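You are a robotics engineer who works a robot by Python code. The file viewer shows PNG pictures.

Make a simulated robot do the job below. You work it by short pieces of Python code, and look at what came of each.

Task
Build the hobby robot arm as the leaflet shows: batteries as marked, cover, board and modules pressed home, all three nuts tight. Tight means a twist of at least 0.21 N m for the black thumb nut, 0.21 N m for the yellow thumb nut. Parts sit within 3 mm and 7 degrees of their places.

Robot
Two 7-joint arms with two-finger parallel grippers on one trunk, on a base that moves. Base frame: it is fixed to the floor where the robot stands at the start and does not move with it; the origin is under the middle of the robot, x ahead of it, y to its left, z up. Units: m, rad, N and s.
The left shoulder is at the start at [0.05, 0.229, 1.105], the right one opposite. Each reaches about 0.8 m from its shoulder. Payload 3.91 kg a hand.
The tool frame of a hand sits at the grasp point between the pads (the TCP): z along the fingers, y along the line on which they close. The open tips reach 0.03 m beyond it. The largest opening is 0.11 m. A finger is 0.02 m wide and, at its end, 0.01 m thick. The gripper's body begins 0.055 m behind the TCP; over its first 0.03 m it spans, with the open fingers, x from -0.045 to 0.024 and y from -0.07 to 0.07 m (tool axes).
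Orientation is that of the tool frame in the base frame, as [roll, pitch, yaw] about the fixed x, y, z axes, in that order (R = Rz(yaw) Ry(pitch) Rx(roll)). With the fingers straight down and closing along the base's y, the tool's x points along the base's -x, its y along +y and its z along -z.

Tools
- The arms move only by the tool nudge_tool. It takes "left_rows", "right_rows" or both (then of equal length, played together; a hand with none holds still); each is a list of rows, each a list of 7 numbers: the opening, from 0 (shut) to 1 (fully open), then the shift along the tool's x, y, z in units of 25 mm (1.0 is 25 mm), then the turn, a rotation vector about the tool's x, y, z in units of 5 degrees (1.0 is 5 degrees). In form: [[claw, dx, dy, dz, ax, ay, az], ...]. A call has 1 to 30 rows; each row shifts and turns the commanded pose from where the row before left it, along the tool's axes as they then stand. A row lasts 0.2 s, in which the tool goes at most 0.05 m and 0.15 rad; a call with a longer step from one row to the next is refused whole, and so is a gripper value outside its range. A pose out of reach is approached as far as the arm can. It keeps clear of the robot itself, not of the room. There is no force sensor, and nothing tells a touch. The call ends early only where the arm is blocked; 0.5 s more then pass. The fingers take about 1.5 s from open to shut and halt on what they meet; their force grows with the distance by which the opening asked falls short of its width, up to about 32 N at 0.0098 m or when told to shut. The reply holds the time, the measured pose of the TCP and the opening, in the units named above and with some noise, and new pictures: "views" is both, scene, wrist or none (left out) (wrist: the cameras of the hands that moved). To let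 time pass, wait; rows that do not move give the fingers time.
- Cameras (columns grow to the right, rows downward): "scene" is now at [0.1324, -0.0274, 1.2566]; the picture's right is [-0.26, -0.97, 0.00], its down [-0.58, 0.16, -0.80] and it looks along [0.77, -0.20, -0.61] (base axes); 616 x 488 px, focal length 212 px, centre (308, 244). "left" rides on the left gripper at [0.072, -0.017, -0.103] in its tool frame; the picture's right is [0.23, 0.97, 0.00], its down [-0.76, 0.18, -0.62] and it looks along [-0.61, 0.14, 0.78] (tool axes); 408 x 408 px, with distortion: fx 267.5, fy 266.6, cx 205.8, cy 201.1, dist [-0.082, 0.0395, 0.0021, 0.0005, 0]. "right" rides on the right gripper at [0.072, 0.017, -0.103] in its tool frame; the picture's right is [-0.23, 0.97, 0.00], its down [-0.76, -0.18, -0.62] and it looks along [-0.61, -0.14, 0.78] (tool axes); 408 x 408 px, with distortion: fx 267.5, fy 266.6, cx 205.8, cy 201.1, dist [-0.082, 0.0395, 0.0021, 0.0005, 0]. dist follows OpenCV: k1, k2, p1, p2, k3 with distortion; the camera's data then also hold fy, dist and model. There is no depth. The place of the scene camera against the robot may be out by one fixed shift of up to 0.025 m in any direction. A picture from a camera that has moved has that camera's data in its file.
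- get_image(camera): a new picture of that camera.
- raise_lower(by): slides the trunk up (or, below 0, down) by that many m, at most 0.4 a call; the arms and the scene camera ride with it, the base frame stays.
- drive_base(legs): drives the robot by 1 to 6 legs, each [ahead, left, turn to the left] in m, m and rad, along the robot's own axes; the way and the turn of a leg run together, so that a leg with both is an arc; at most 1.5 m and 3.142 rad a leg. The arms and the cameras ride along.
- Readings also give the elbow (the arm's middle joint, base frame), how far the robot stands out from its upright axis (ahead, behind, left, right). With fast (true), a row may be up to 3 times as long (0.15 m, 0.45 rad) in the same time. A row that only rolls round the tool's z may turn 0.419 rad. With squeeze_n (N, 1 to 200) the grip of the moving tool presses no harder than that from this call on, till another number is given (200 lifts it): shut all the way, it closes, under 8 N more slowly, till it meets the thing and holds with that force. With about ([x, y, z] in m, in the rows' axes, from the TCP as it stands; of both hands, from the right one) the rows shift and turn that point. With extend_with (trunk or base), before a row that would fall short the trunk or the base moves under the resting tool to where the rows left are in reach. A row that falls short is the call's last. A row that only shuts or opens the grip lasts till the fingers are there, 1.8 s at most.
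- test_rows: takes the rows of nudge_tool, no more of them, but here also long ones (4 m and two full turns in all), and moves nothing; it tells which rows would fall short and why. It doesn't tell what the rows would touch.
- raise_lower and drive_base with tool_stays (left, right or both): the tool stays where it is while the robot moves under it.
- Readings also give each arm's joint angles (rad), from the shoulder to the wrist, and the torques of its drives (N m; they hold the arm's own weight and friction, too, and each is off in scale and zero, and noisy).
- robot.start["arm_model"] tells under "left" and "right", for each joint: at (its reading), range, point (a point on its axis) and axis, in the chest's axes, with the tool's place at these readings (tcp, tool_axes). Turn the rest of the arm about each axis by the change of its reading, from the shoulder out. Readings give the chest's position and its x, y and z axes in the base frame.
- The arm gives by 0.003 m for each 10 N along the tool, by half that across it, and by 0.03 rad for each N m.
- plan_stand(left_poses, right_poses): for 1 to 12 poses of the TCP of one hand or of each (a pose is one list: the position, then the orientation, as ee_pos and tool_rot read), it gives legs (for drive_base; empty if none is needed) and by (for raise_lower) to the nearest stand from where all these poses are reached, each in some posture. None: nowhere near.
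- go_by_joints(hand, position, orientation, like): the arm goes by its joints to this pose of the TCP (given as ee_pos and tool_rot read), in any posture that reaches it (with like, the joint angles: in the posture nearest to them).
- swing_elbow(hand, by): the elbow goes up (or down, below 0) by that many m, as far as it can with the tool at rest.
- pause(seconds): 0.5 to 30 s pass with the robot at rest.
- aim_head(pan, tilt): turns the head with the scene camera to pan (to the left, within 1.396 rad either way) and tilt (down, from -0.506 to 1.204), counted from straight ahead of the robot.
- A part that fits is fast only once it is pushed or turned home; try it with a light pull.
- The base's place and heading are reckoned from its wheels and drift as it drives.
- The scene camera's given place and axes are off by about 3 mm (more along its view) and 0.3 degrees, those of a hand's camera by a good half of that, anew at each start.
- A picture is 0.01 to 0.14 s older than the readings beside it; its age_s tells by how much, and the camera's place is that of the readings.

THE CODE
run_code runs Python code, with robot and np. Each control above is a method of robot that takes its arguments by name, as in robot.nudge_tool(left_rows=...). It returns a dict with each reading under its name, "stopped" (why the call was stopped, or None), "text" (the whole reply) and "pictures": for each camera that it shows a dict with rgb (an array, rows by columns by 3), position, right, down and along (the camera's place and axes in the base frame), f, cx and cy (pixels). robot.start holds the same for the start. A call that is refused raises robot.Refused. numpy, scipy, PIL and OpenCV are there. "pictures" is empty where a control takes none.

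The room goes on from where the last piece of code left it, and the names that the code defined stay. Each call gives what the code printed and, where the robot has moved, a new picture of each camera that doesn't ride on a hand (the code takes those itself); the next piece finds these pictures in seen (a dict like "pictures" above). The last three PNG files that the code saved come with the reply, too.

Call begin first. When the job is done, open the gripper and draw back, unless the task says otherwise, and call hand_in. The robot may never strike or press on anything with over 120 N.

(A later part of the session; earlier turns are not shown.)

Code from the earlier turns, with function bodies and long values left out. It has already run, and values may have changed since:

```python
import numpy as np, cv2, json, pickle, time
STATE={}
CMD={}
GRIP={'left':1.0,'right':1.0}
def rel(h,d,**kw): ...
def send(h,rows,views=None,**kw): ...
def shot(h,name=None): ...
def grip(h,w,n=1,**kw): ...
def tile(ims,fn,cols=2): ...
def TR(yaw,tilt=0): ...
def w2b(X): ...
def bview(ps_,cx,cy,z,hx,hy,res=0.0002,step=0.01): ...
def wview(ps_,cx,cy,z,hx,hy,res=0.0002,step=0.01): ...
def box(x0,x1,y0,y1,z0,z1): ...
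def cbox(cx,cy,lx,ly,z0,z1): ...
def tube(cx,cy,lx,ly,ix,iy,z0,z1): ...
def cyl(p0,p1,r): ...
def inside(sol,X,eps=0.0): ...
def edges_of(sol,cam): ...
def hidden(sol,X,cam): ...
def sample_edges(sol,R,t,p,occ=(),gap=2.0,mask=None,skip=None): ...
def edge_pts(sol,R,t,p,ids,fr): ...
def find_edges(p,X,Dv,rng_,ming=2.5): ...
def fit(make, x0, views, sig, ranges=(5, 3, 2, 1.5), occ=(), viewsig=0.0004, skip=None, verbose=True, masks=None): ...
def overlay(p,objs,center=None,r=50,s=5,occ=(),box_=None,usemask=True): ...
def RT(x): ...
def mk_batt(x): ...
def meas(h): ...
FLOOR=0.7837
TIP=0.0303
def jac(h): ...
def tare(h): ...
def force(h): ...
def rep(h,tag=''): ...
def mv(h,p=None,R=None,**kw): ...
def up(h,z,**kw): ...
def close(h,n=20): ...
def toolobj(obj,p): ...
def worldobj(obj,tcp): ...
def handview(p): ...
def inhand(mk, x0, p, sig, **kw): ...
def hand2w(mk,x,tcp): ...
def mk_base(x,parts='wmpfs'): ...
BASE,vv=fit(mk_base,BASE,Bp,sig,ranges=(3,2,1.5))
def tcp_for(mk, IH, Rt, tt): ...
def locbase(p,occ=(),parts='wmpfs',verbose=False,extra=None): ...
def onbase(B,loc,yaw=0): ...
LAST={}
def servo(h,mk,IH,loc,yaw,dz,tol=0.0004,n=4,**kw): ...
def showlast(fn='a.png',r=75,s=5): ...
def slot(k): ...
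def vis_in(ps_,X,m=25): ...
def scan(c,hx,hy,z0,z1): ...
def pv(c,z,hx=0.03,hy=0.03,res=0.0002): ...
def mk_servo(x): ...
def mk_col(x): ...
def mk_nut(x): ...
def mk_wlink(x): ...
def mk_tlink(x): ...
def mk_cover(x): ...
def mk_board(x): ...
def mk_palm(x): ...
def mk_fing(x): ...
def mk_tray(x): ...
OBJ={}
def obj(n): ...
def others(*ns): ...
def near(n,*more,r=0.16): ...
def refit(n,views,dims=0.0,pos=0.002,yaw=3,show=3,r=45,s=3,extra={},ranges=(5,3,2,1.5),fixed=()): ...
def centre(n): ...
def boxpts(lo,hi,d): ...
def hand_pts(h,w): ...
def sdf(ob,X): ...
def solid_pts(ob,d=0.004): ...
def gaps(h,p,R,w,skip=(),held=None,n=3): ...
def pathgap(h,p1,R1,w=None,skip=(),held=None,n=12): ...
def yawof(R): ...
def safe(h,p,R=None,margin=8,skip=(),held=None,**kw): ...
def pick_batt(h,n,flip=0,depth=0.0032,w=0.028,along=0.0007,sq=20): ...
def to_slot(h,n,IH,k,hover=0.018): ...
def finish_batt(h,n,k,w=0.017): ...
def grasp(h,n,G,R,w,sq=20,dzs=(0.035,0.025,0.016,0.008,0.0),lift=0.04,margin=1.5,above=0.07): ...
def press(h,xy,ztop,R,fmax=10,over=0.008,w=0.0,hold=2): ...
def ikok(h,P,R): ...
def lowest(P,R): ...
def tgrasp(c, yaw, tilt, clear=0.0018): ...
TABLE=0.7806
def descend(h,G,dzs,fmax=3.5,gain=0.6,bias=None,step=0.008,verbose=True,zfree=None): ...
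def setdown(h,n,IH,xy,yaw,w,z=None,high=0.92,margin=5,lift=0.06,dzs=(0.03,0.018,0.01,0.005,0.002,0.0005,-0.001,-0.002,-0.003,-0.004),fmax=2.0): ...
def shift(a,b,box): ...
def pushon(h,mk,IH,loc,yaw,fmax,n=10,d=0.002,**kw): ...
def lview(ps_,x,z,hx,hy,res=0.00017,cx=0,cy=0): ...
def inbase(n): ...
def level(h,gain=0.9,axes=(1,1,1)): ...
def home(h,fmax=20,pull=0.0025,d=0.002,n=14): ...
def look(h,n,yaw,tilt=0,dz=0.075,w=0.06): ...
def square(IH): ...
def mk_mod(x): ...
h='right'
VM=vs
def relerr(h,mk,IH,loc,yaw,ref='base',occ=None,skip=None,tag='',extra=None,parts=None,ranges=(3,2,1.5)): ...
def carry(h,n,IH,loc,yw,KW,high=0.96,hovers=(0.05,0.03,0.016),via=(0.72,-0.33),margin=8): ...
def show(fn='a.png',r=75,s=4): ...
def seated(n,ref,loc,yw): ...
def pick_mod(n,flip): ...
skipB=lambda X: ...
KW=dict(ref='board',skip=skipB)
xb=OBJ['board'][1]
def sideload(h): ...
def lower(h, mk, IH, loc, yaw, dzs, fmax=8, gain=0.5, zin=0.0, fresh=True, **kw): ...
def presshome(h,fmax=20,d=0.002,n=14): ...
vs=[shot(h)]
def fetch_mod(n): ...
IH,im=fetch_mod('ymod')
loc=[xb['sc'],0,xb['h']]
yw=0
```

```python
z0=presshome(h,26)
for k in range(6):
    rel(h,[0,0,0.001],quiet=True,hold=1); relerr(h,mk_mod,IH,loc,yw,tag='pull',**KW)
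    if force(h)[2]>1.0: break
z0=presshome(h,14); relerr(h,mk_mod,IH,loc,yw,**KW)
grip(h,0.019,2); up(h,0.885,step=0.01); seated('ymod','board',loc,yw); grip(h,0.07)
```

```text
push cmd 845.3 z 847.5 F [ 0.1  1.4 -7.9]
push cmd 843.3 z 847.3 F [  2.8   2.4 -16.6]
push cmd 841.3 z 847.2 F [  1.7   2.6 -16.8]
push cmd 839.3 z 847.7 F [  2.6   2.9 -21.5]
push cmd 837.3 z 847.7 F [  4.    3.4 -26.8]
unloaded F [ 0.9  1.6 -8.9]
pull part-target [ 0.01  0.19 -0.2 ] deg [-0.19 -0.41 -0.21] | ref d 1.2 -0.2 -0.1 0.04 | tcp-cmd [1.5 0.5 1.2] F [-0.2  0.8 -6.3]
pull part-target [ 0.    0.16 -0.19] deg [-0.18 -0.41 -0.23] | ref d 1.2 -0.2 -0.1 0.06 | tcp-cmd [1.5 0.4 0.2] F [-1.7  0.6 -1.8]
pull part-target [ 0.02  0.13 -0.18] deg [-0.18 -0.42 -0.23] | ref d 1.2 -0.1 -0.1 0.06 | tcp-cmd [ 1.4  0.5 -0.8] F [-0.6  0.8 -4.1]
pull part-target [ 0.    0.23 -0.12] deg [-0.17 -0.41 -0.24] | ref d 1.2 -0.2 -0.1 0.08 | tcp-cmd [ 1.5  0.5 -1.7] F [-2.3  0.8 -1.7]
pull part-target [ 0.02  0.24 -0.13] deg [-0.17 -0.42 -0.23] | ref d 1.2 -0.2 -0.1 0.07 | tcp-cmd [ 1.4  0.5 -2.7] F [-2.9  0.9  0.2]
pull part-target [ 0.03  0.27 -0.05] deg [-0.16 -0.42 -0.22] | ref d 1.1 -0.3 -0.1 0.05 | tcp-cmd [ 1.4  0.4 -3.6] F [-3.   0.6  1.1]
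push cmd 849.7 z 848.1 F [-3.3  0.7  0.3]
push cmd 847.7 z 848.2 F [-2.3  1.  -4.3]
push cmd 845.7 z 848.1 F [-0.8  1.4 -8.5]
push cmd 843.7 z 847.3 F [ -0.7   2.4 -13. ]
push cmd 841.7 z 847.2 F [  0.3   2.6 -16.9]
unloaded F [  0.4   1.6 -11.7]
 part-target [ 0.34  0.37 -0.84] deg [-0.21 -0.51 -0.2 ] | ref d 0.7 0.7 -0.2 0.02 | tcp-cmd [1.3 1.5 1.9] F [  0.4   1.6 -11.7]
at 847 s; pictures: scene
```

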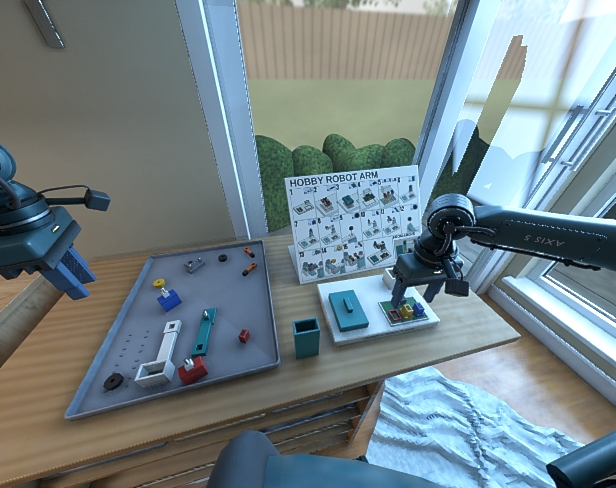

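```python
IH,im=fetch_mod('rmod')
loc=[xb['sc'],xb['sp'],xb['h']]; yw=0
carry(h,'rmod',IH,loc,yw,KW,hovers=(0.06,0.04,0.025,0.016))
e=lower(h,mk_mod,IH,loc,yw,[0.012,0.010,0.008,0.006,0.004,0.002,0.0,-0.002],fmax=10,zin=0.0075,**KW); show('b.png')
```

```text
rmod 3 fit n=252 med|r|=0.24 px  x=685.74(0.26), y=-139.84(0.25), yaw=-30.07(0.71)
gaps [('rmod', 7.1), ('floor', 11.5), ('tray', 37.7), ('col', 40.6)]
dz=30.0 off [ 1.   1.5 -4.6] lag 0.0 F [0. 0. 0.]
dz=15.0 off [ 0.3 -0.4 -2.2] lag -0.3 F [-0.2  0.5 -0.9]
dz=0.0 off [ 1.7 -0.7 -0.6] lag 0.2 F [-0.4  0.4 -0.2]
closed 0.0131
expected in hand [ -1.7   0.1 -41.4] [0.7 0.  0.4]
fit n=51 med|r|=0.60 px  x=-1.68(0.21), y=0.02(0.14), z=-41.39(0.29)
target [ 0.6391 -0.4857  0.8493] -3.9 [('ymod', 2.5), ('board', 3.6), ('base', 8.8), ('bmod', 25.1)]
 part-target [ 0.84  3.28 57.22] deg [-0.29  0.16 -0.24] | ref d -0.3 0.5 -0.1 0.03 | tcp-cmd [ 0.8  3.9 -2.9] F [-0.8 -1.1 -7.4]
 part-target [ 0.62  0.8  38.42] deg [-0.26  0.16 -0.26] | ref d -0.1 -0.3 -0.1 0.03 | tcp-cmd [ 1.2  2.3 -3. ] F [-2.  -1.2 -4.6]
 part-target [-0.85  0.12 24.89] deg [-0.29  0.18 -0.23] | ref d 0.3 -0.3 0.0 0.02 | tcp-cmd [ 0.5  2.1 -2.3] F [-2.3 -1.8 -3. ]
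 part-target [ 0.08 -0.39 15.17] deg [-0.26  0.17 -0.2 ] | ref d 0.2 0.6 -0.0 0.04 | tcp-cmd [ 0.7  2.5 -3.1] F [-2.  -1.7 -4.5]
 part-target [ 0.07 -0.36 15.17] deg [-0.26  0.17 -0.2 ] | ref d 0.2 0.6 -0.0 0.04 | tcp-cmd [ 0.7  2.5 -3.1] F [-2.  -1.7 -4.5]
dz=12.0 part-target [ 0.72 -0.7  12.33] deg [-0.28  0.11 -0.29] | ref d -0.3 0.0 -0.1 0.05 | tcp-cmd [ 0.8  1.4 -2.8] F [ 0.7  0.7 -1.4]
dz=10.0 part-target [ 0.41 -0.54  9.1 ] deg [-0.31  0.14 -0.24] | ref d -0.1 0.5 -0.0 0.06 | tcp-cmd [ 1.1  1.7 -4. ] F [ 0.6  0.6 -1.1]
dz=8.0 part-target [-0.07 -0.28  8.7 ] deg [-0.3   0.16 -0.23] | ref d -0.1 0.4 -0.1 0.05 | tcp-cmd [ 0.9  1.5 -2.5] F [ 0.6  0.2 -1.5]
dz=6.0 part-target [ 0.11 -0.13  6.74] deg [-0.2   0.16 -0.21] | ref d 0.2 -0.1 -0.1 0.05 | tcp-cmd [ 1.4  1.2 -2.4] F [-0.2 -0.1 -2.3]
dz=4.0 part-target [ 0.03 -0.07  6.04] deg [-0.13 -0.14 -0.22] | ref d 0.3 0.7 -0.1 0.04 | tcp-cmd [ 1.1  1.9 -1.1] F [-3.1 -1.7 -2.1]
dz=2.0 part-target [ 0.6  -0.7   3.86] deg [-0.21 -0.19 -0.28] | ref d -0.0 0.1 -0.1 0.03 | tcp-cmd [ 0.8  0.4 -1.3] F [-2.  -0.1 -5.3]
dz=0.0 part-target [ 0.07 -0.06  4.4 ] deg [-0.11 -0.04 -0.19] | ref d -0.4 0.2 -0.1 0.06 | tcp-cmd [-0.4  1.1  1.3] F [ 0.4 -2.  -7. ]
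dz=-2.0 part-target [-0.06 -0.05  1.91] deg [-0.34  0.07 -0.17] | ref d -0.2 -0.1 0.0 0.07 | tcp-cmd [-0.2  0.4  0.9] F [ 0.8  0.6 -6.4]
at 872 s; pictures: scene, b.png
```

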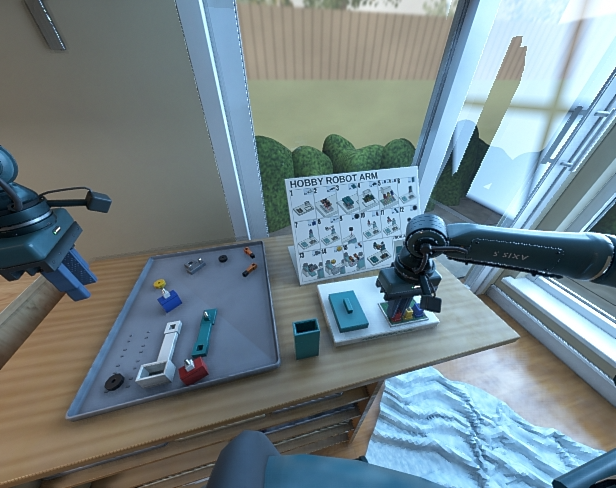

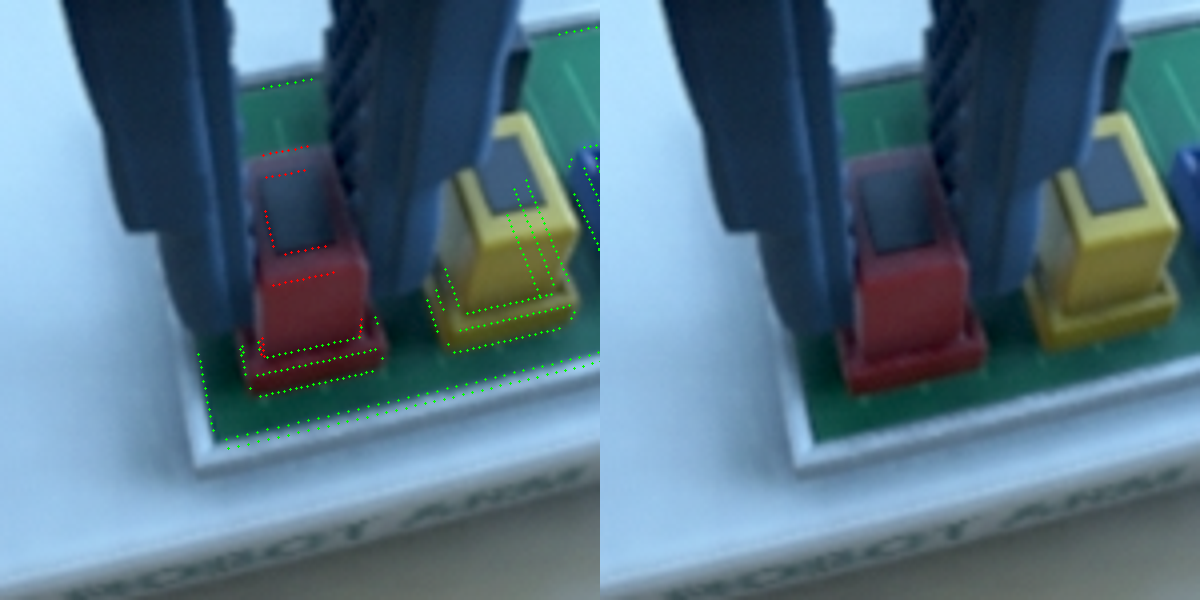

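```python
z0=presshome(h,26); relerr(h,mk_mod,IH,loc,yw,**KW)
grip(h,0.019,2); up(h,0.89,step=0.01); seated('rmod','board',loc,yw); grip(h,0.11); vs=[]
safe(h,[0.625,-0.515,0.89],TR(-4,-20)); vs.append(shot(h))
safe(h,[0.635,-0.50,0.91],TR(-80,0)); vs.append(shot(h))
safe(h,[0.63,-0.52,0.92],TR(-184,10)); vs.append(shot(h))
def mk_all(x):
    S_=list(mk_board(dict(xb,x=0,y=0,z=0,yaw=0))[0]); m=OBJ['ymod'][1]
    for k,n in((1,'zr'),(0,'zy'),(-1,'zb')):
        o=np.array([xb['sc'],k*xb['sp'],xb['h']+x[n]]); S_+=[(s[0],s[1]+o,s[2]+o) for s in mk_mod(m)[0]]
    return (S_,)+RT(x)
xa,vv=fit(mk_all,dict(x=xb['x'],y=xb['y'],z=xb['z'],yaw=xb['yaw'],zr=0,zy=0,zb=0),vs,dict(x=.001,y=.001,z=.001,yaw=.2,zr=.002,zy=.002,zb=.002),skip=skipB,occ=[obj('base')],ranges=(3,2,1.5))
tile([overlay(v,[mk_all(xa)],r=90,s=3,occ=[obj('base')]) for v in vv[:2]],'a.png')
```

```text
push cmd 848.3 z 849.2 F [ 2.7  0.3 -8. ]
push cmd 846.3 z 848.3 F [ 1.   0.8 -7.9]
push cmd 844.3 z 848.2 F [  2.1   1.6 -13.7]
push cmd 842.3 z 848.0 F [  4.2   2.1 -19.9]
push cmd 840.3 z 848.8 F [  4.2   3.  -23.1]
push cmd 838.3 z 848.7 F [  4.3   2.9 -23.7]
push cmd 836.3 z 847.3 F [  5.8   3.8 -28.3]
unloaded F [ 4.2  0.5 -8.3]
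 part-target [ 0.38  0.15 -1.93] deg [-0.33  0.14 -0.13] | ref d 0.6 0.3 0.0 0.06 | tcp-cmd [1.  1.  1.4] F [ 4.2  0.5 -8.3]
fit n=1364 med|r|=0.39 px  x=647.16(0.24), y=-515.13(0.23), z=804.06(0.34), yaw=-3.73(0.10), zr=0.26(0.22), zy=0.44(0.21), zb=0.49(0.22)
at 890 s; pictures: scene, a.png
```

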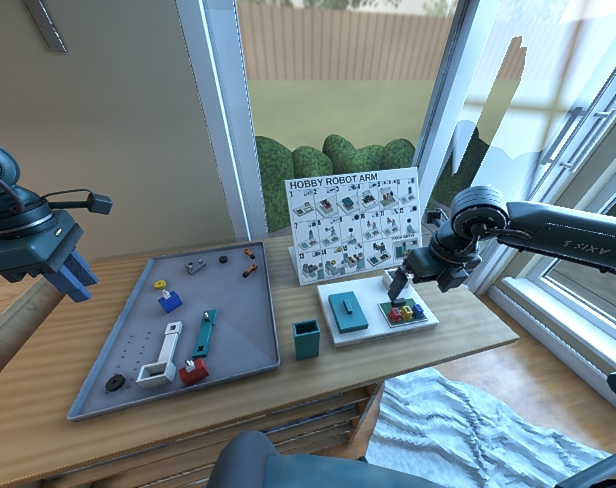

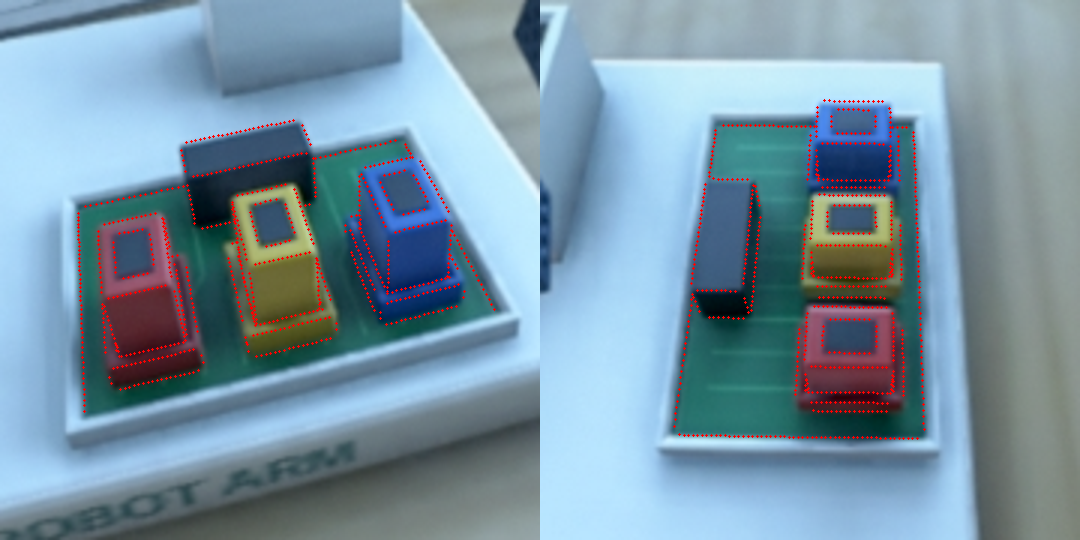

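```python
up(h,0.97); x=OBJ['col'][1]; vs=[]
safe(h,[0.63,-0.33,0.97],TR(-150)); 
safe(h,[0.625,-0.268,0.95],TR(-160)); vs.append(shot(h))
safe(h,[0.61,-0.268,0.945],TR(-20)); vs.append(shot(h))
safe(h,[0.625,-0.265,0.93],TR(x['yaw']-180)); vs.append(shot(h))
ims=refit('col',vs,dims=0.0005,r=80,s=2.5,show=3,ranges=(3,2,1.5)); tile(ims,'a.png',3)
x=OBJ['col'][1]; G=np.array([x['x'],x['y'],TABLE+x['h']-0.002])
IH=square(grasp(h,'col',G,TR(x['yaw']-180),0.044,sq=30,dzs=(0.04,0.03,0.015,0.0),above=0.05,lift=0.03)); p=shot(h)
IH2,q=inhand(mk_col,IH,p,dict(x=.001,y=.0005,z=.0003,pit=.5,rol=.3),ranges=(3,2,1.5))
tile([overlay(q,[mk_col(IH2)],r=90,s=4,center=np.array([0,0,-0.04]))],'b.png',1)
```

```text
col 3 fit n=717 med|r|=0.23 px  x=625.20(0.24), y=-268.10(0.25), yaw=86.76(0.18), lx=48.45(0.15), ly=28.83(0.13), h=95.57(0.31), t=4.43(0.08), hf=66.07(0.49)
gaps [('col', 7.6), ('floor', 60.2), ('base', 65.0), ('tray', 65.9)]
dz=40.0 off [ 1.8  1.4 -4. ] lag 0.0 F [0. 0. 0.]
dz=30.0 off [ 1.  -0.4 -2.3] lag -0.7 F [-0.1 -0.4  0.5]
dz=15.0 off [ 0.6  0.7 -1.7] lag -1.1 F [-0.8 -0.2  0.8]
dz=0.0 off [-0.1 -0.3 -0.9] lag -0.3 F [-0.7 -0.5  0.9]
closed 0.0283
expected in hand [ -1.2   0.5 -92.7] [  -0.3   -0.5 -179.6]
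fit n=208 med|r|=0.18 px  x=-1.16(0.17), y=0.17(0.17), z=-92.87(0.22), pit=-0.04(0.11), rol=-0.13(0.12)
at 910 s; pictures: scene, a.png, b.png
```

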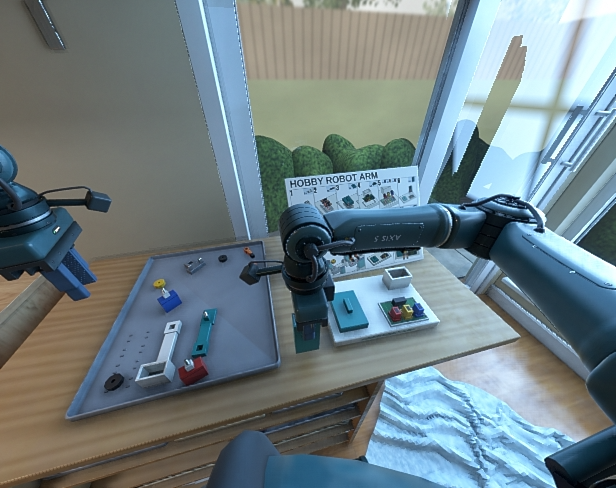

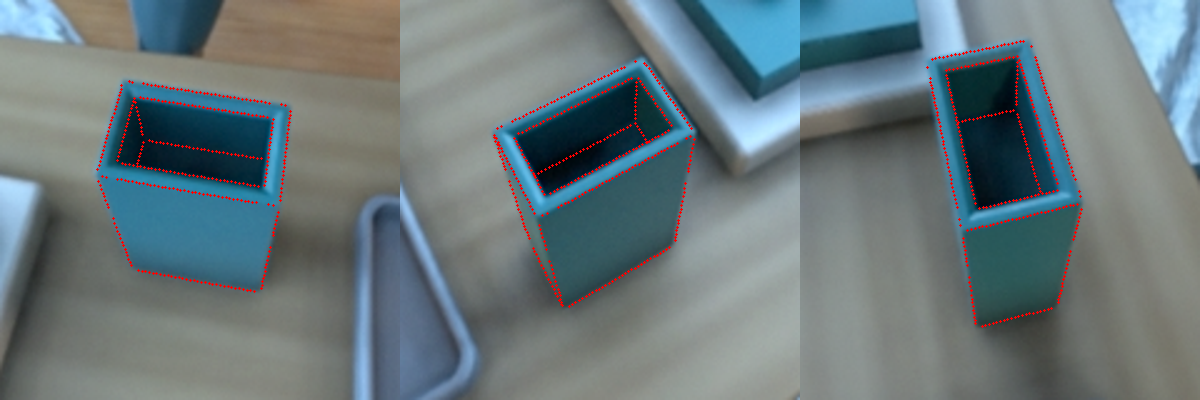

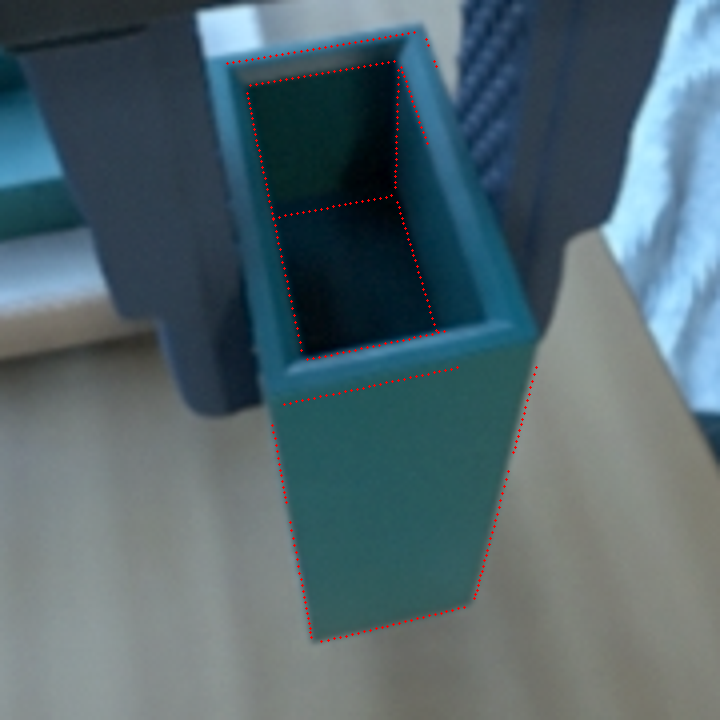

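```python
IH=dict(IH2,pit=0,rol=0,y=0.0)
EX=inbase('cover')+inbase('bmod')+inbase('ymod')+inbase('rmod')
KW=dict(ref='base',extra=EX,occ=[obj('board')])
loc=[BASE['sx'],BASE['sy'],0.804]; yw=90
carry(h,'col',IH,loc,yw,KW,high=0.99,hovers=(0.085,0.068,0.056,0.048),via=None)
tile([overlay(LAST['p'],[LAST['held'],LAST['base']],box_=(60,0,350,200),s=4.5)],'a.png',1)
```

```text
Traceback (most recent call last):
  File "code102", line 2, in <module>
    EX=inbase('cover')+inbase('bmod')+inbase('ymod')+inbase('rmod')
                       ~~~~~~^^^^^^^^
  File "code83", line 6, in inbase
    out.append(('b',np.minimum(a,b),np.maximum(a,b)) if s[0]=='b' else ('c',a,b,s[3]))
                                                                                ~^^^
IndexError: tuple index out of range
at 910 s; pictures: none, as the robot has not moved
```

```python
def inref(n,ref='base'):
    sol,R,t=obj(n); Rb,tb=RT(OBJ[ref][1]); Rr=np.round(Rb.T@R); tr=Rb.T@(t-tb); out=[]
    for s in sol:
        a,b=Rr@s[1]+tr,Rr@s[2]+tr
        out.append(('b',np.minimum(a,b),np.maximum(a,b)) if s[0]=='b' else (s[0],a,b)+tuple(s[3:]))
    return out
inbase=inref
EX=inbase('cover')+inbase('bmod')+inbase('ymod')+inbase('rmod')
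KW=dict(ref='base',extra=EX,occ=[obj('board')])
loc=[BASE['sx'],BASE['sy'],0.804]; yw=90
carry(h,'col',IH,loc,yw,KW,high=0.99,hovers=(0.085,0.068,0.056,0.048),via=None)
tile([overlay(LAST['p'],[LAST['held'],LAST['base']],box_=(60,0,350,200),s=4.5)],'a.png',1)
```

```text
target [ 0.7329 -0.5517  0.8969] -93.7 [('base', 22.1), ('board', 53.2), ('bmod', 71.2), ('ymod', 72.5)]
 part-target [-0.66  1.33 83.05] deg [-0.31  0.4  -0.37] | ref d 0.7 -0.4 0.2 -0.00 | tcp-cmd [ 0.8  1.5 -1.7] F [-0.2 -0.3  0.7]
 part-target [-1.07  0.07 66.59] deg [-0.3   0.49 -0.42] | ref d 0.9 -0.1 -0.2 -0.03 | tcp-cmd [ 0.3  1.1 -2.5] F [-0.5 -0.4  1.7]
 part-target [-0.2  -0.3  55.35] deg [-0.33  0.41 -0.38] | ref d 0.3 0.7 -0.4 -0.06 | tcp-cmd [-0.2  1.7 -2.7] F [-0.5 -0.5  0.8]
 part-target [ 0.59 -0.93 48.02] deg [-0.32  0.44 -0.46] | ref d 0.5 -0.2 -0.1 -0.03 | tcp-cmd [ 0.7 -0.1 -2.1] F [ 0.3 -0.3  0.5]
 part-target [ 1.5  -0.22 48.07] deg [ 0.07 -0.18  0.08] | ref d -0.0 -1.0 0.1 -0.04 | tcp-cmd [ 0.8 -0.3 -1.8] F [-0.7 -0.2  1.1]
at 917 s; pictures: scene, a.png
```

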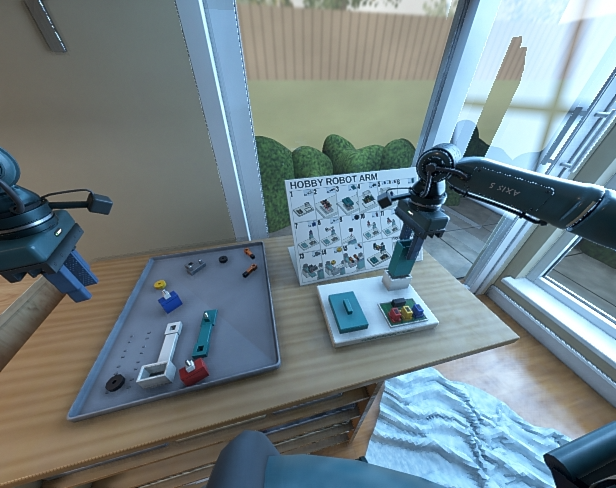

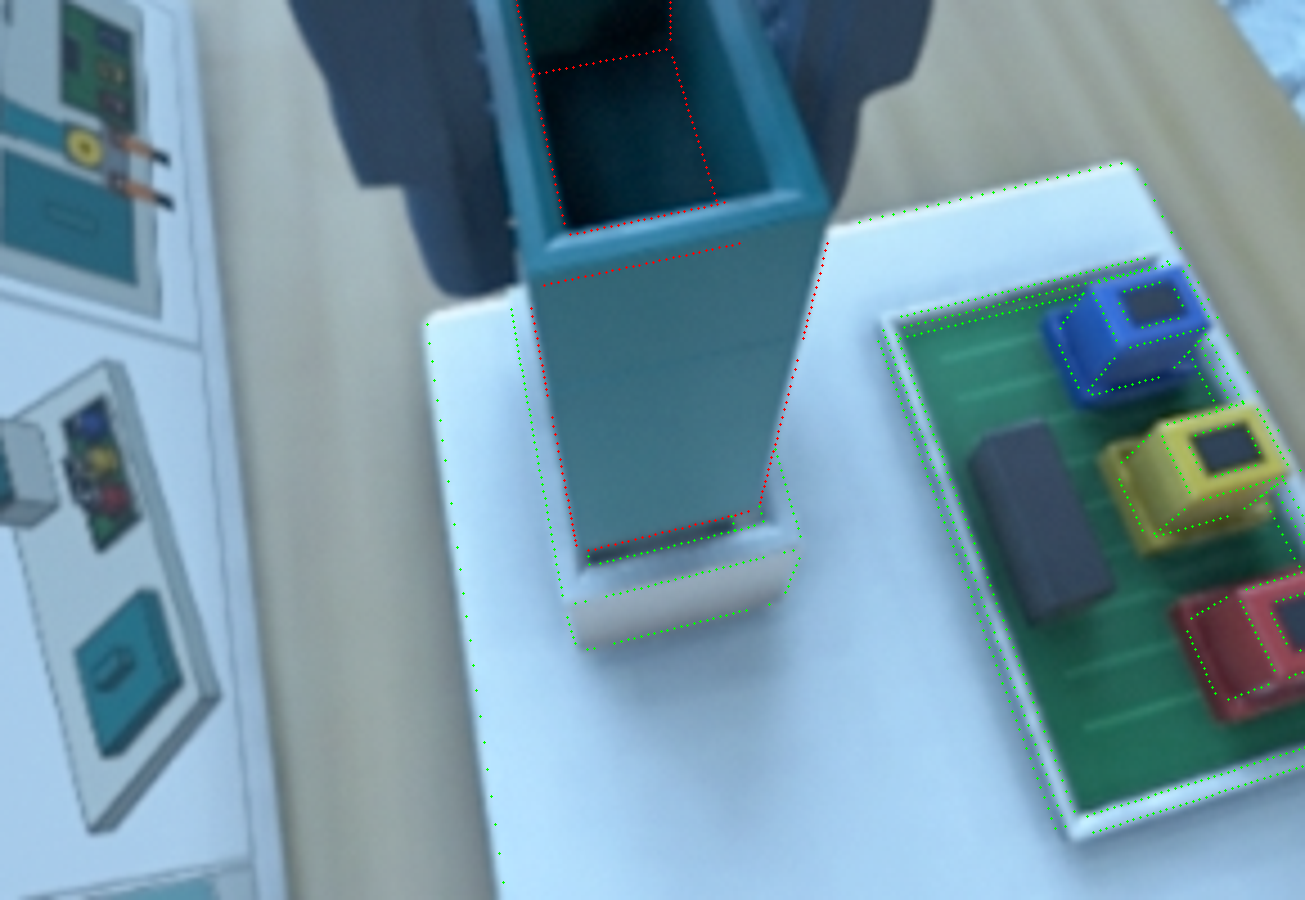

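```python
e=lower(h,mk_col,IH,loc,yw,[0.047,0.045,0.043,0.041,0.039,0.036,0.032,0.027,0.022,0.017,0.012,0.007,0.003,0.0,-0.002],fmax=10,zin=0.0415,**KW)
tile([overlay(LAST['p'],[LAST['held'],LAST['base']],box_=(60,0,350,200),s=3)],'a.png',1)
```

```text
part-target [ 1.5 -0.2 48.1] deg [ 0.07 -0.18  0.08] | ref d -0.1 -1.0 0.1 -0.03 | tcp-cmd [ 0.8 -0.3 -1.8] F [-0.7 -0.2  1.1]
dz=47.0 part-target [ 0.93  0.43 47.14] deg [-0.01 -0.1   0.08] | ref d 0.2 -0.7 -0.0 -0.06 | tcp-cmd [ 1.3  0.7 -1.8] F [ 0.3 -0.1  1.8]
dz=45.0 part-target [ 0.02  0.81 44.92] deg [-0.02 -0.22  0.2 ] | ref d 1.1 0.0 -0.6 -0.12 | tcp-cmd [ 1.5  2.  -2.6] F [ 0.1 -0.1  0. ]
dz=43.0 part-target [-0.31 -0.42 42.6 ] deg [-0.03 -0.13  0.14] | ref d 0.2 -0.0 -0.2 -0.13 | tcp-cmd [ 0.4  1.2 -2.5] F [ 0.1 -0.6 -0. ]
dz=41.0 part-target [-0.24 -0.32 40.82] deg [-0.03 -0.15  0.17] | ref d 0.3 -0.6 -0.2 -0.08 | tcp-cmd [ 0.4  0.5 -2.3] F [ 0.2 -0.3 -0.4]
dz=39.0 part-target [-0.15  0.37 39.25] deg [-0.02 -0.11  0.16] | ref d 0.2 -0.8 -0.2 -0.13 | tcp-cmd [ 0.4  1.  -1.8] F [ 0.7 -0.7 -1. ]
dz=36.0 part-target [-0.18  0.14 35.08] deg [ 0.   -0.13  0.17] | ref d 0.9 -0.4 -0.2 -0.09 | tcp-cmd [ 1.1  1.1 -3. ] F [ 0.4 -0.7 -0. ]
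dz=32.0 part-target [-0.2   0.03 31.41] deg [-0.02 -0.11  0.16] | ref d 0.6 -0.3 -0.1 -0.09 | tcp-cmd [ 0.8  1.1 -2.6] F [ 0.4 -0.3 -0.2]
dz=27.0 part-target [-0.31 -0.08 26.03] deg [ 0.03 -0.18  0.15] | ref d 0.6 -0.1 -0.4 -0.10 | tcp-cmd [ 0.7  1.1 -3.3] F [-0.  -0.3 -0.2]
dz=22.0 part-target [-0.29  0.07 20.54] deg [-0.06 -0.24  0.17] | ref d -0.0 -0.3 -0.1 -0.15 | tcp-cmd [-0.2  1.3 -3.4] F [-1.2  0.1 -0.3]
dz=17.0 part-target [-0.21  0.11 17.3 ] deg [ 0.14 -0.23  0.19] | ref d 0.7 -0.5 -0.0 -0.05 | tcp-cmd [ 0.8  0.8 -1.7] F [-0.7 -2.3 -1.5]
dz=12.0 part-target [-0.37  0.08 11.89] deg [-0.02 -0.22  0.2 ] | ref d 1.2 1.1 -0.4 -0.09 | tcp-cmd [ 1.1  2.2 -2.4] F [-0.4 -1.1 -1.2]
dz=7.0 part-target [-0.33  0.01  6.43] deg [-0.03 -0.16  0.15] | ref d 0.5 -0.5 -0.2 -0.05 | tcp-cmd [ 0.6  0.5 -2.6] F [ 0.  -0.7 -2.1]
dz=3.0 part-target [-0.17  0.14  2.17] deg [-0.09 -0.05  0.19] | ref d 0.9 -0.6 -0.4 -0.14 | tcp-cmd [ 1.2  0.7 -3.1] F [-0.7 -1.3  0.4]
dz=0.0 part-target [-0.38 -0.08  0.25] deg [-0.13 -0.07  0.14] | ref d 0.3 -0.2 -0.4 -0.04 | tcp-cmd [ 0.5  1.  -2.1] F [-0.1 -0.3 -2.6]
dz=-2.0 part-target [-0.36  0.    0.12] deg [-0.21 -0.07  0.19] | ref d 0.3 -0.3 -0.5 -0.10 | tcp-cmd [ 0.5  1.1 -0.3] F [ 0.  -0.4 -5.4]
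at 926 s; pictures: scene, a.png
```

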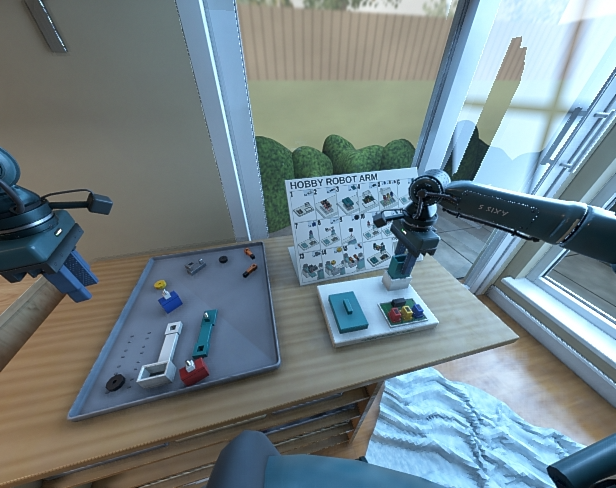

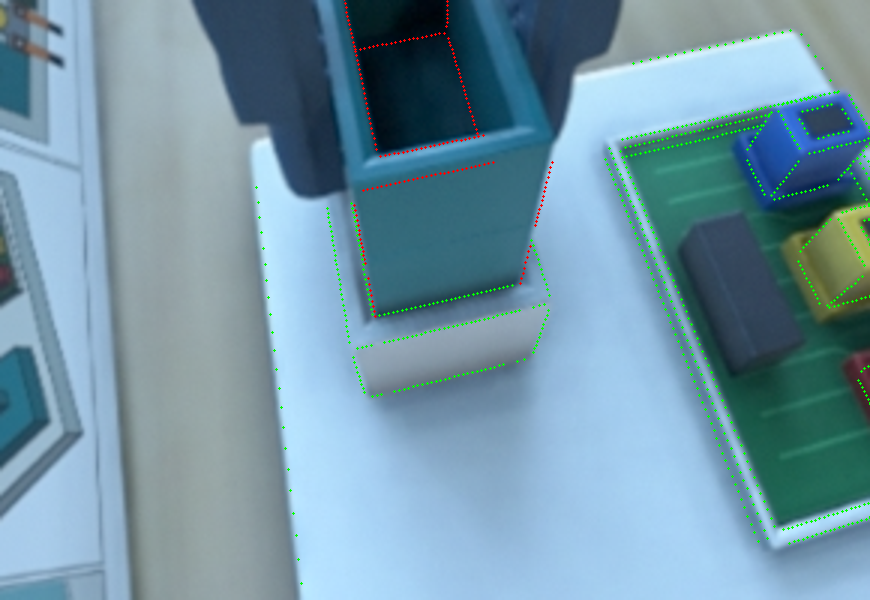

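```python
def pulltest(h,mk,IH,loc,yw,KW,fmax=3.0,n=7):
    e0,_=relerr(h,mk,IH,loc,yw,tag='before',**KW)
    for k in range(n):
        rel(h,[0,0,0.001],quiet=True,hold=1); e,_=relerr(h,mk,IH,loc,yw,tag='pull',**KW)
        if force(h)[2]>fmax or e[2]-e0[2]>0.0012: break
    fast=e[2]-e0[2]<0.001; print('FAST' if fast else 'LOOSE'); return fast
z0=presshome(h,22); fast=pulltest(h,mk_col,IH,loc,yw,KW)
```

```text
push cmd 894.8 z 897.1 F [  2.1   0.2 -10.8]
push cmd 892.8 z 897.0 F [  3.1   0.6 -14.5]
push cmd 890.8 z 897.0 F [  3.6   1.3 -18.1]
push cmd 888.8 z 897.1 F [  5.    1.2 -20.3]
push cmd 886.8 z 897.1 F [  4.4   2.  -22.3]
unloaded F [ 1.8  0.4 -9.3]
before part-target [0.19 0.05 0.5 ] deg [-0.37 -0.11  0.16] | ref d 0.6 -0.1 -0.2 -0.07 | tcp-cmd [1.3 1.5 2.1] F [ 1.8  0.4 -9.3]
pull part-target [0.17 0.01 0.51] deg [-0.37 -0.17  0.15] | ref d 0.7 -0.1 -0.2 -0.06 | tcp-cmd [1.3 1.5 1.1] F [ 1.4  0.3 -8. ]
pull part-target [0.15 0.03 0.52] deg [-0.35 -0.17  0.16] | ref d 0.8 -0.1 -0.2 -0.07 | tcp-cmd [1.3 1.4 0.1] F [ 1.1  0.1 -5.6]
pull part-target [0.07 0.   0.3 ] deg [-0.21 -0.07  0.12] | ref d 0.2 0.2 -0.5 -0.10 | tcp-cmd [ 0.8  1.5 -1.4] F [ 0.7 -0.  -4.7]
pull part-target [0.12 0.08 0.56] deg [-0.02 -0.15  0.14] | ref d 0.4 0.5 -0.3 -0.04 | tcp-cmd [ 1.   1.6 -1.9] F [ 0.  -0.8 -2.6]
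pull part-target [0.11 0.16 0.59] deg [ 0.01 -0.15  0.21] | ref d 0.3 0.4 -0.3 -0.03 | tcp-cmd [ 0.9  1.5 -2.9] F [-1.1 -2.8  0. ]
pull part-target [0.1  0.22 0.63] deg [ 0.   -0.15  0.17] | ref d 0.4 0.3 -0.3 -0.07 | tcp-cmd [ 0.9  1.5 -3.9] F [-0.8 -1.4  1.8]
pull part-target [2.13 0.12 0.68] deg [ 0.1  -0.14  0.18] | ref d -0.9 0.5 -0.3 -0.04 | tcp-cmd [ 1.7  1.3 -4.9] F [-0.8 -3.2  4.2]
FAST
at 934 s; pictures: scene
```

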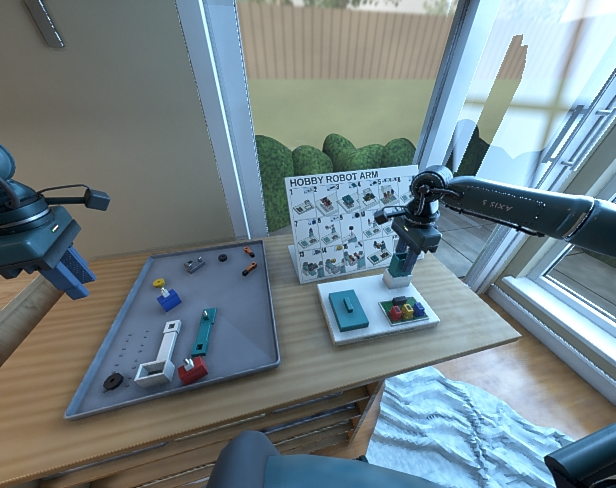

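```python
up(h,z0-0.001,step=0.004); grip(h,0.05,2); up(h,0.96,step=0.012); seated('col','base',loc,yw); grip(h,0.11); vs=[shot(h)]
safe(h,[0.72,-0.55,0.96],TR(-10,0)); vs.append(shot(h))
safe(h,[0.72,-0.55,0.97],TR(-170,10)); vs.append(shot(h))
print(obj('col')[2]); ims=refit('col',vs,r=80,s=2.5,show=3,ranges=(3,2,1.5),extra=dict(z=0.001),yaw=.5); tile(ims,'a.png',3); VC=vs
safe(h,[0.66,-0.58,1.0],TR(-60,0))
h='left'; x=OBJ['bservo'][1]; grip(h,0.11); vs=[]
safe(h,[0.82,0.05,0.92],TR(50)); vs.append(shot(h))
safe(h,[0.83,0.04,0.92],TR(200)); vs.append(shot(h))
safe(h,[x['x'],x['y'],0.90],TR(x['yaw'])); vs.append(shot(h))
tile(refit('bservo',vs,dims=0.001,r=50,s=4,show=3),'b.png',3)
```

```text
[ 0.733  -0.5505  0.804 ]
col 3 fit n=606 med|r|=0.27 px  x=733.31(0.24), y=-550.23(0.25), yaw=86.32(0.19), z=804.57(0.37)
bservo 3 fit n=511 med|r|=0.21 px  x=827.23(0.25), y=41.94(0.25), yaw=127.32(0.32), lx=38.97(0.22), ly=19.03(0.16), h=42.27(0.41), ox=-0.06(0.15), b=12.10(0.19), hb=54.25(0.45), hs=69.46(0.46), rs=2.20(0.10)
at 965 s; pictures: scene, a.png, b.png
```

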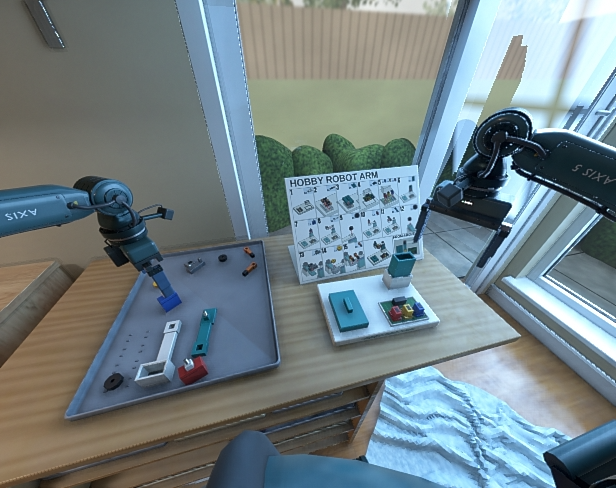

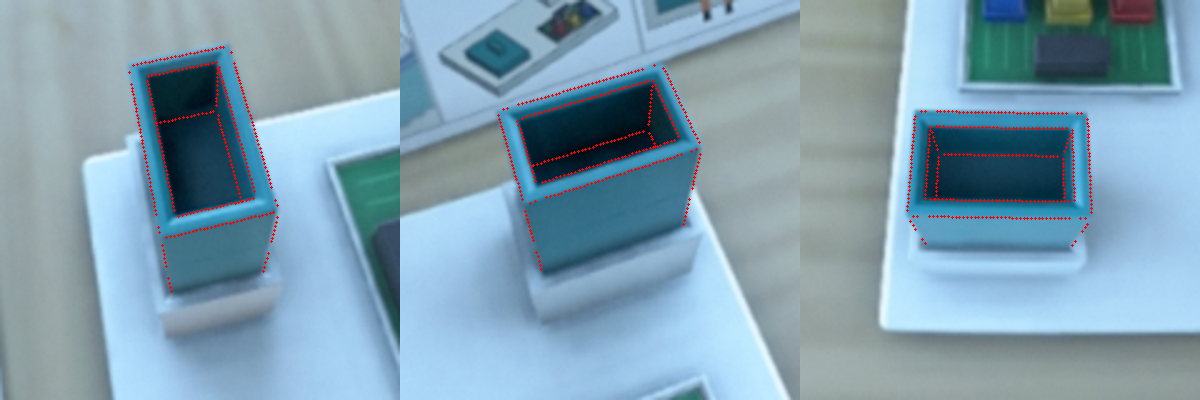

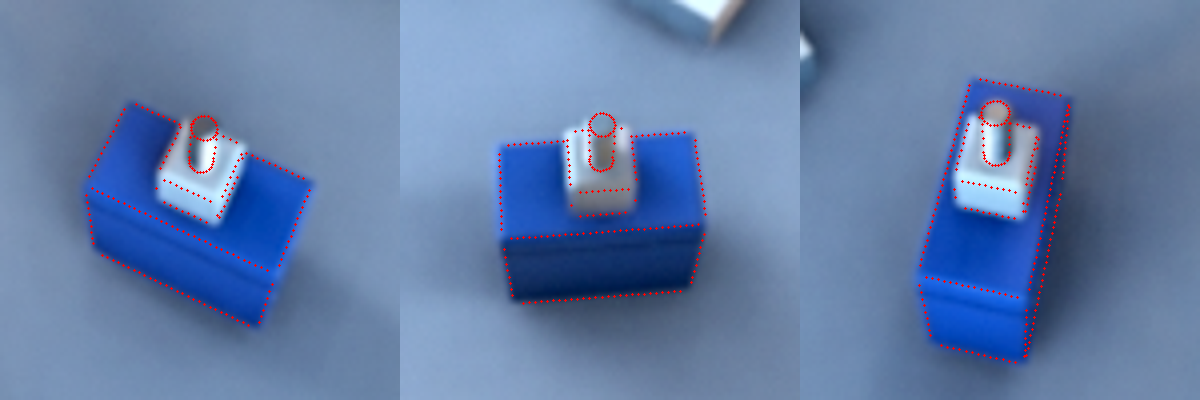

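```python
x=OBJ['bservo'][1]; G=np.array([x['x'],x['y'],FLOOR+0.024+TIP])
IH=square(grasp(h,'bservo',G,TR(x['yaw']),0.036,sq=15,above=0.05,dzs=(0.035,0.018,0.0)))
p=setdown(h,'bservo',IH,(0.76,-0.135),120,0.036,high=0.94)
up(h,0.97); safe(h,[0.74,0.10,0.99],TR(100,0))
h='right'; vs=[]
safe(h,[0.70,-0.35,1.0],TR(-60))
safe(h,[0.755,-0.135,0.92],TR(-150)); vs.append(shot(h))
safe(h,[0.745,-0.135,0.915],TR(0)); vs.append(shot(h))
safe(h,[0.76,-0.135,0.905],TR(-60)); vs.append(shot(h))
tile(refit('bservo',vs,dims=0.0007,r=50,s=4,show=3),'b.png',3)
```

```text
gaps [('bservo', 8.5), ('floor', 24.0), ('wlink', 33.0), ('ynut', 62.4)]
dz=35.0 off [ 1.5 -0.2  1.7] lag 0.0 F [0. 0. 0.]
dz=18.0 off [0.6 0.  1.2] lag 0.5 F [-0.3  0.2  0.3]
dz=0.0 off [1.  0.8 0.2] lag -0.0 F [-0.2  0.   1.2]
closed 0.0191
expected in hand [ -0.2   0.6 -54.8] [ 0.1  0.  -0.1]
gaps [('floor', 0.0), ('tlink', 44.5), ('tray', 51.0), ('fing2', 96.6)]
dz=30.0 off [1.9 1.  2.9] lag 0.0 F [0. 0. 0.]
dz=18.0 off [0.9 0.3 1.8] lag 0.0 F [-0.4 -0.2 -0.2]
dz=10.0 off [ 0.4  0.3 -0.3] lag -1.4 F [-0.4 -0.4 -0.9]
dz=5.0 off [-0.9 -0.4  1. ] lag -0.1 F [-0.4  0.5 -0.7]
dz=2.0 off [ 0.9  0.2 -0.1] lag -0.8 F [-0.2 -0.8 -0.8]
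dz=0.5 off [ 1.1 -0.5  0.5] lag -0.1 F [-0.5 -0.5 -0.8]
dz=-1.0 off [ 1.1 -1.   1.4] lag 0.8 F [-0.1 -0.8 -4. ]
dz=-2.0 off [ 0.4 -0.6  2.1] lag 1.5 F [-1.5 -0.6 -3.8]
CONTACT
set down at [ 0.7607 -0.1355  0.7838]
bservo 3 fit n=522 med|r|=0.25 px  x=760.17(0.25), y=-134.95(0.26), yaw=119.99(0.32), lx=39.23(0.20), ly=19.11(0.17), h=42.44(0.37), ox=0.16(0.14), b=12.08(0.18), hb=54.39(0.40), hs=69.42(0.37), rs=1.98(0.09)
at 1003 s; pictures: scene, b.png
```

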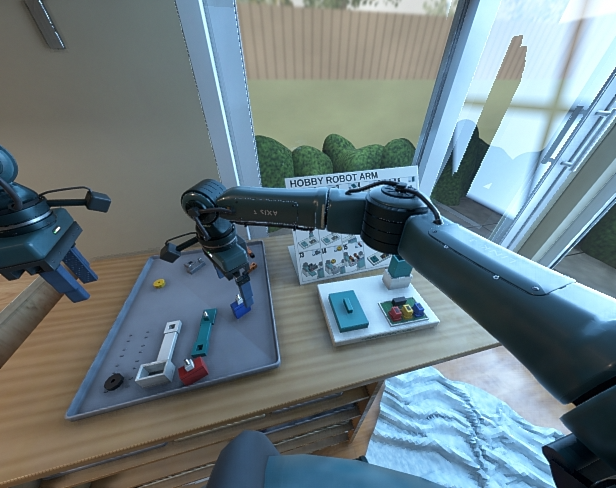

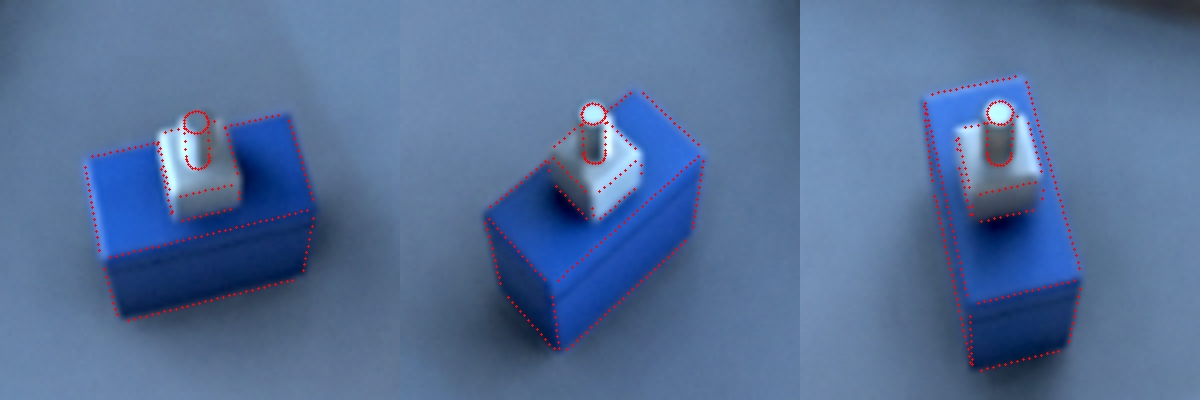

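```python
x=OBJ['bservo'][1]; x['ox']=0; G=np.array([x['x'],x['y'],FLOOR+x['h']-0.0075+TIP])
IH=square(grasp(h,'bservo',G,TR(x['yaw']-180),0.034,sq=30,above=0.05,dzs=(0.035,0.02,0.008,0.0),lift=0.035)); p=shot(h)
IH2,q=inhand(mk_servo,IH,p,dict(x=.001,y=.0003,z=.0003,pit=.5),ranges=(3,2,1.5)); im=overlay(q,[mk_servo(IH2)],r=65,s=4,center=np.array([0,0,-0.03]))
IH=dict(IH2,pit=0,y=0)
KW=dict(ref='col',extra=[s for s in inref('base','col')[5:9]],occ=[]); xc=OBJ['col'][1]
loc=[0,0,xc['hf']]; yw=0
carry(h,'bservo',IH,loc,yw,KW,high=1.01,hovers=(0.07,0.056,0.046,0.039))
tile([im,overlay(LAST['p'],[LAST['held'],LAST['base']],r=75,s=4)],'a.png')
```

```text
gaps [('bservo', 7.4), ('floor', 34.9), ('tlink', 51.2), ('tray', 54.4)]
dz=35.0 off [ 2.3  1.3 -4.6] lag 0.0 F [0. 0. 0.]
dz=20.0 off [ 0.7  0.1 -2.7] lag -0.8 F [-0.6 -0.4  0.5]
dz=8.0 off [-0.1  0.4 -0.2] lag 0.8 F [-0.2 -0.3  0.1]
dz=0.0 off [ 0.1 -0.2 -0.6] lag 0.1 F [-0.9  0.2  0.5]
closed 0.0189
expected in hand [ -0.    0.9 -64.6] [  -0.7    0.1 -179.4]
fit n=156 med|r|=0.46 px  x=0.74(0.21), y=-0.04(0.09), z=-64.58(0.28), pit=0.22(0.24)
target [ 0.7334 -0.5495  0.9352] -93.7 [('col', 4.8), ('base', 60.5), ('board', 88.2), ('bmod', 98.8)]
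 part-target [ 0.71  3.34 68.01] deg [-0.36  0.51 -0.07] | ref d -0.7 -0.4 0.1 0.01 | tcp-cmd [ 0.8  3.3 -1.9] F [ 0.5 -0.3 -2.5]
 part-target [ 0.38  1.36 53.97] deg [-0.41  0.53 -0.11] | ref d 0.5 -1.0 0.0 0.00 | tcp-cmd [ 2.   2.5 -3. ] F [ 0.3  0.1 -1.9]
 part-target [ 0.11  0.15 45.21] deg [-0.33  0.53 -0.05] | ref d -0.1 -0.3 -0.0 0.02 | tcp-cmd [ 1.3  2.5 -2.8] F [ 0.7 -0.6 -2. ]
 part-target [-0.11 -0.89 39.83] deg [-0.35  0.52 -0.43] | ref d 0.1 -0.5 -0.0 0.01 | tcp-cmd [ 1.3  1.4 -1.6] F [ 0.8 -0.5 -3. ]
 part-target [ 0.27 -0.51 39.07] deg [ 0.01 -0.14  0.06] | ref d -0.2 -0.4 -0.0 0.01 | tcp-cmd [ 1.2  1.8 -2.4] F [-0.1 -0.5 -2.6]
at 1019 s; pictures: scene, a.png
```

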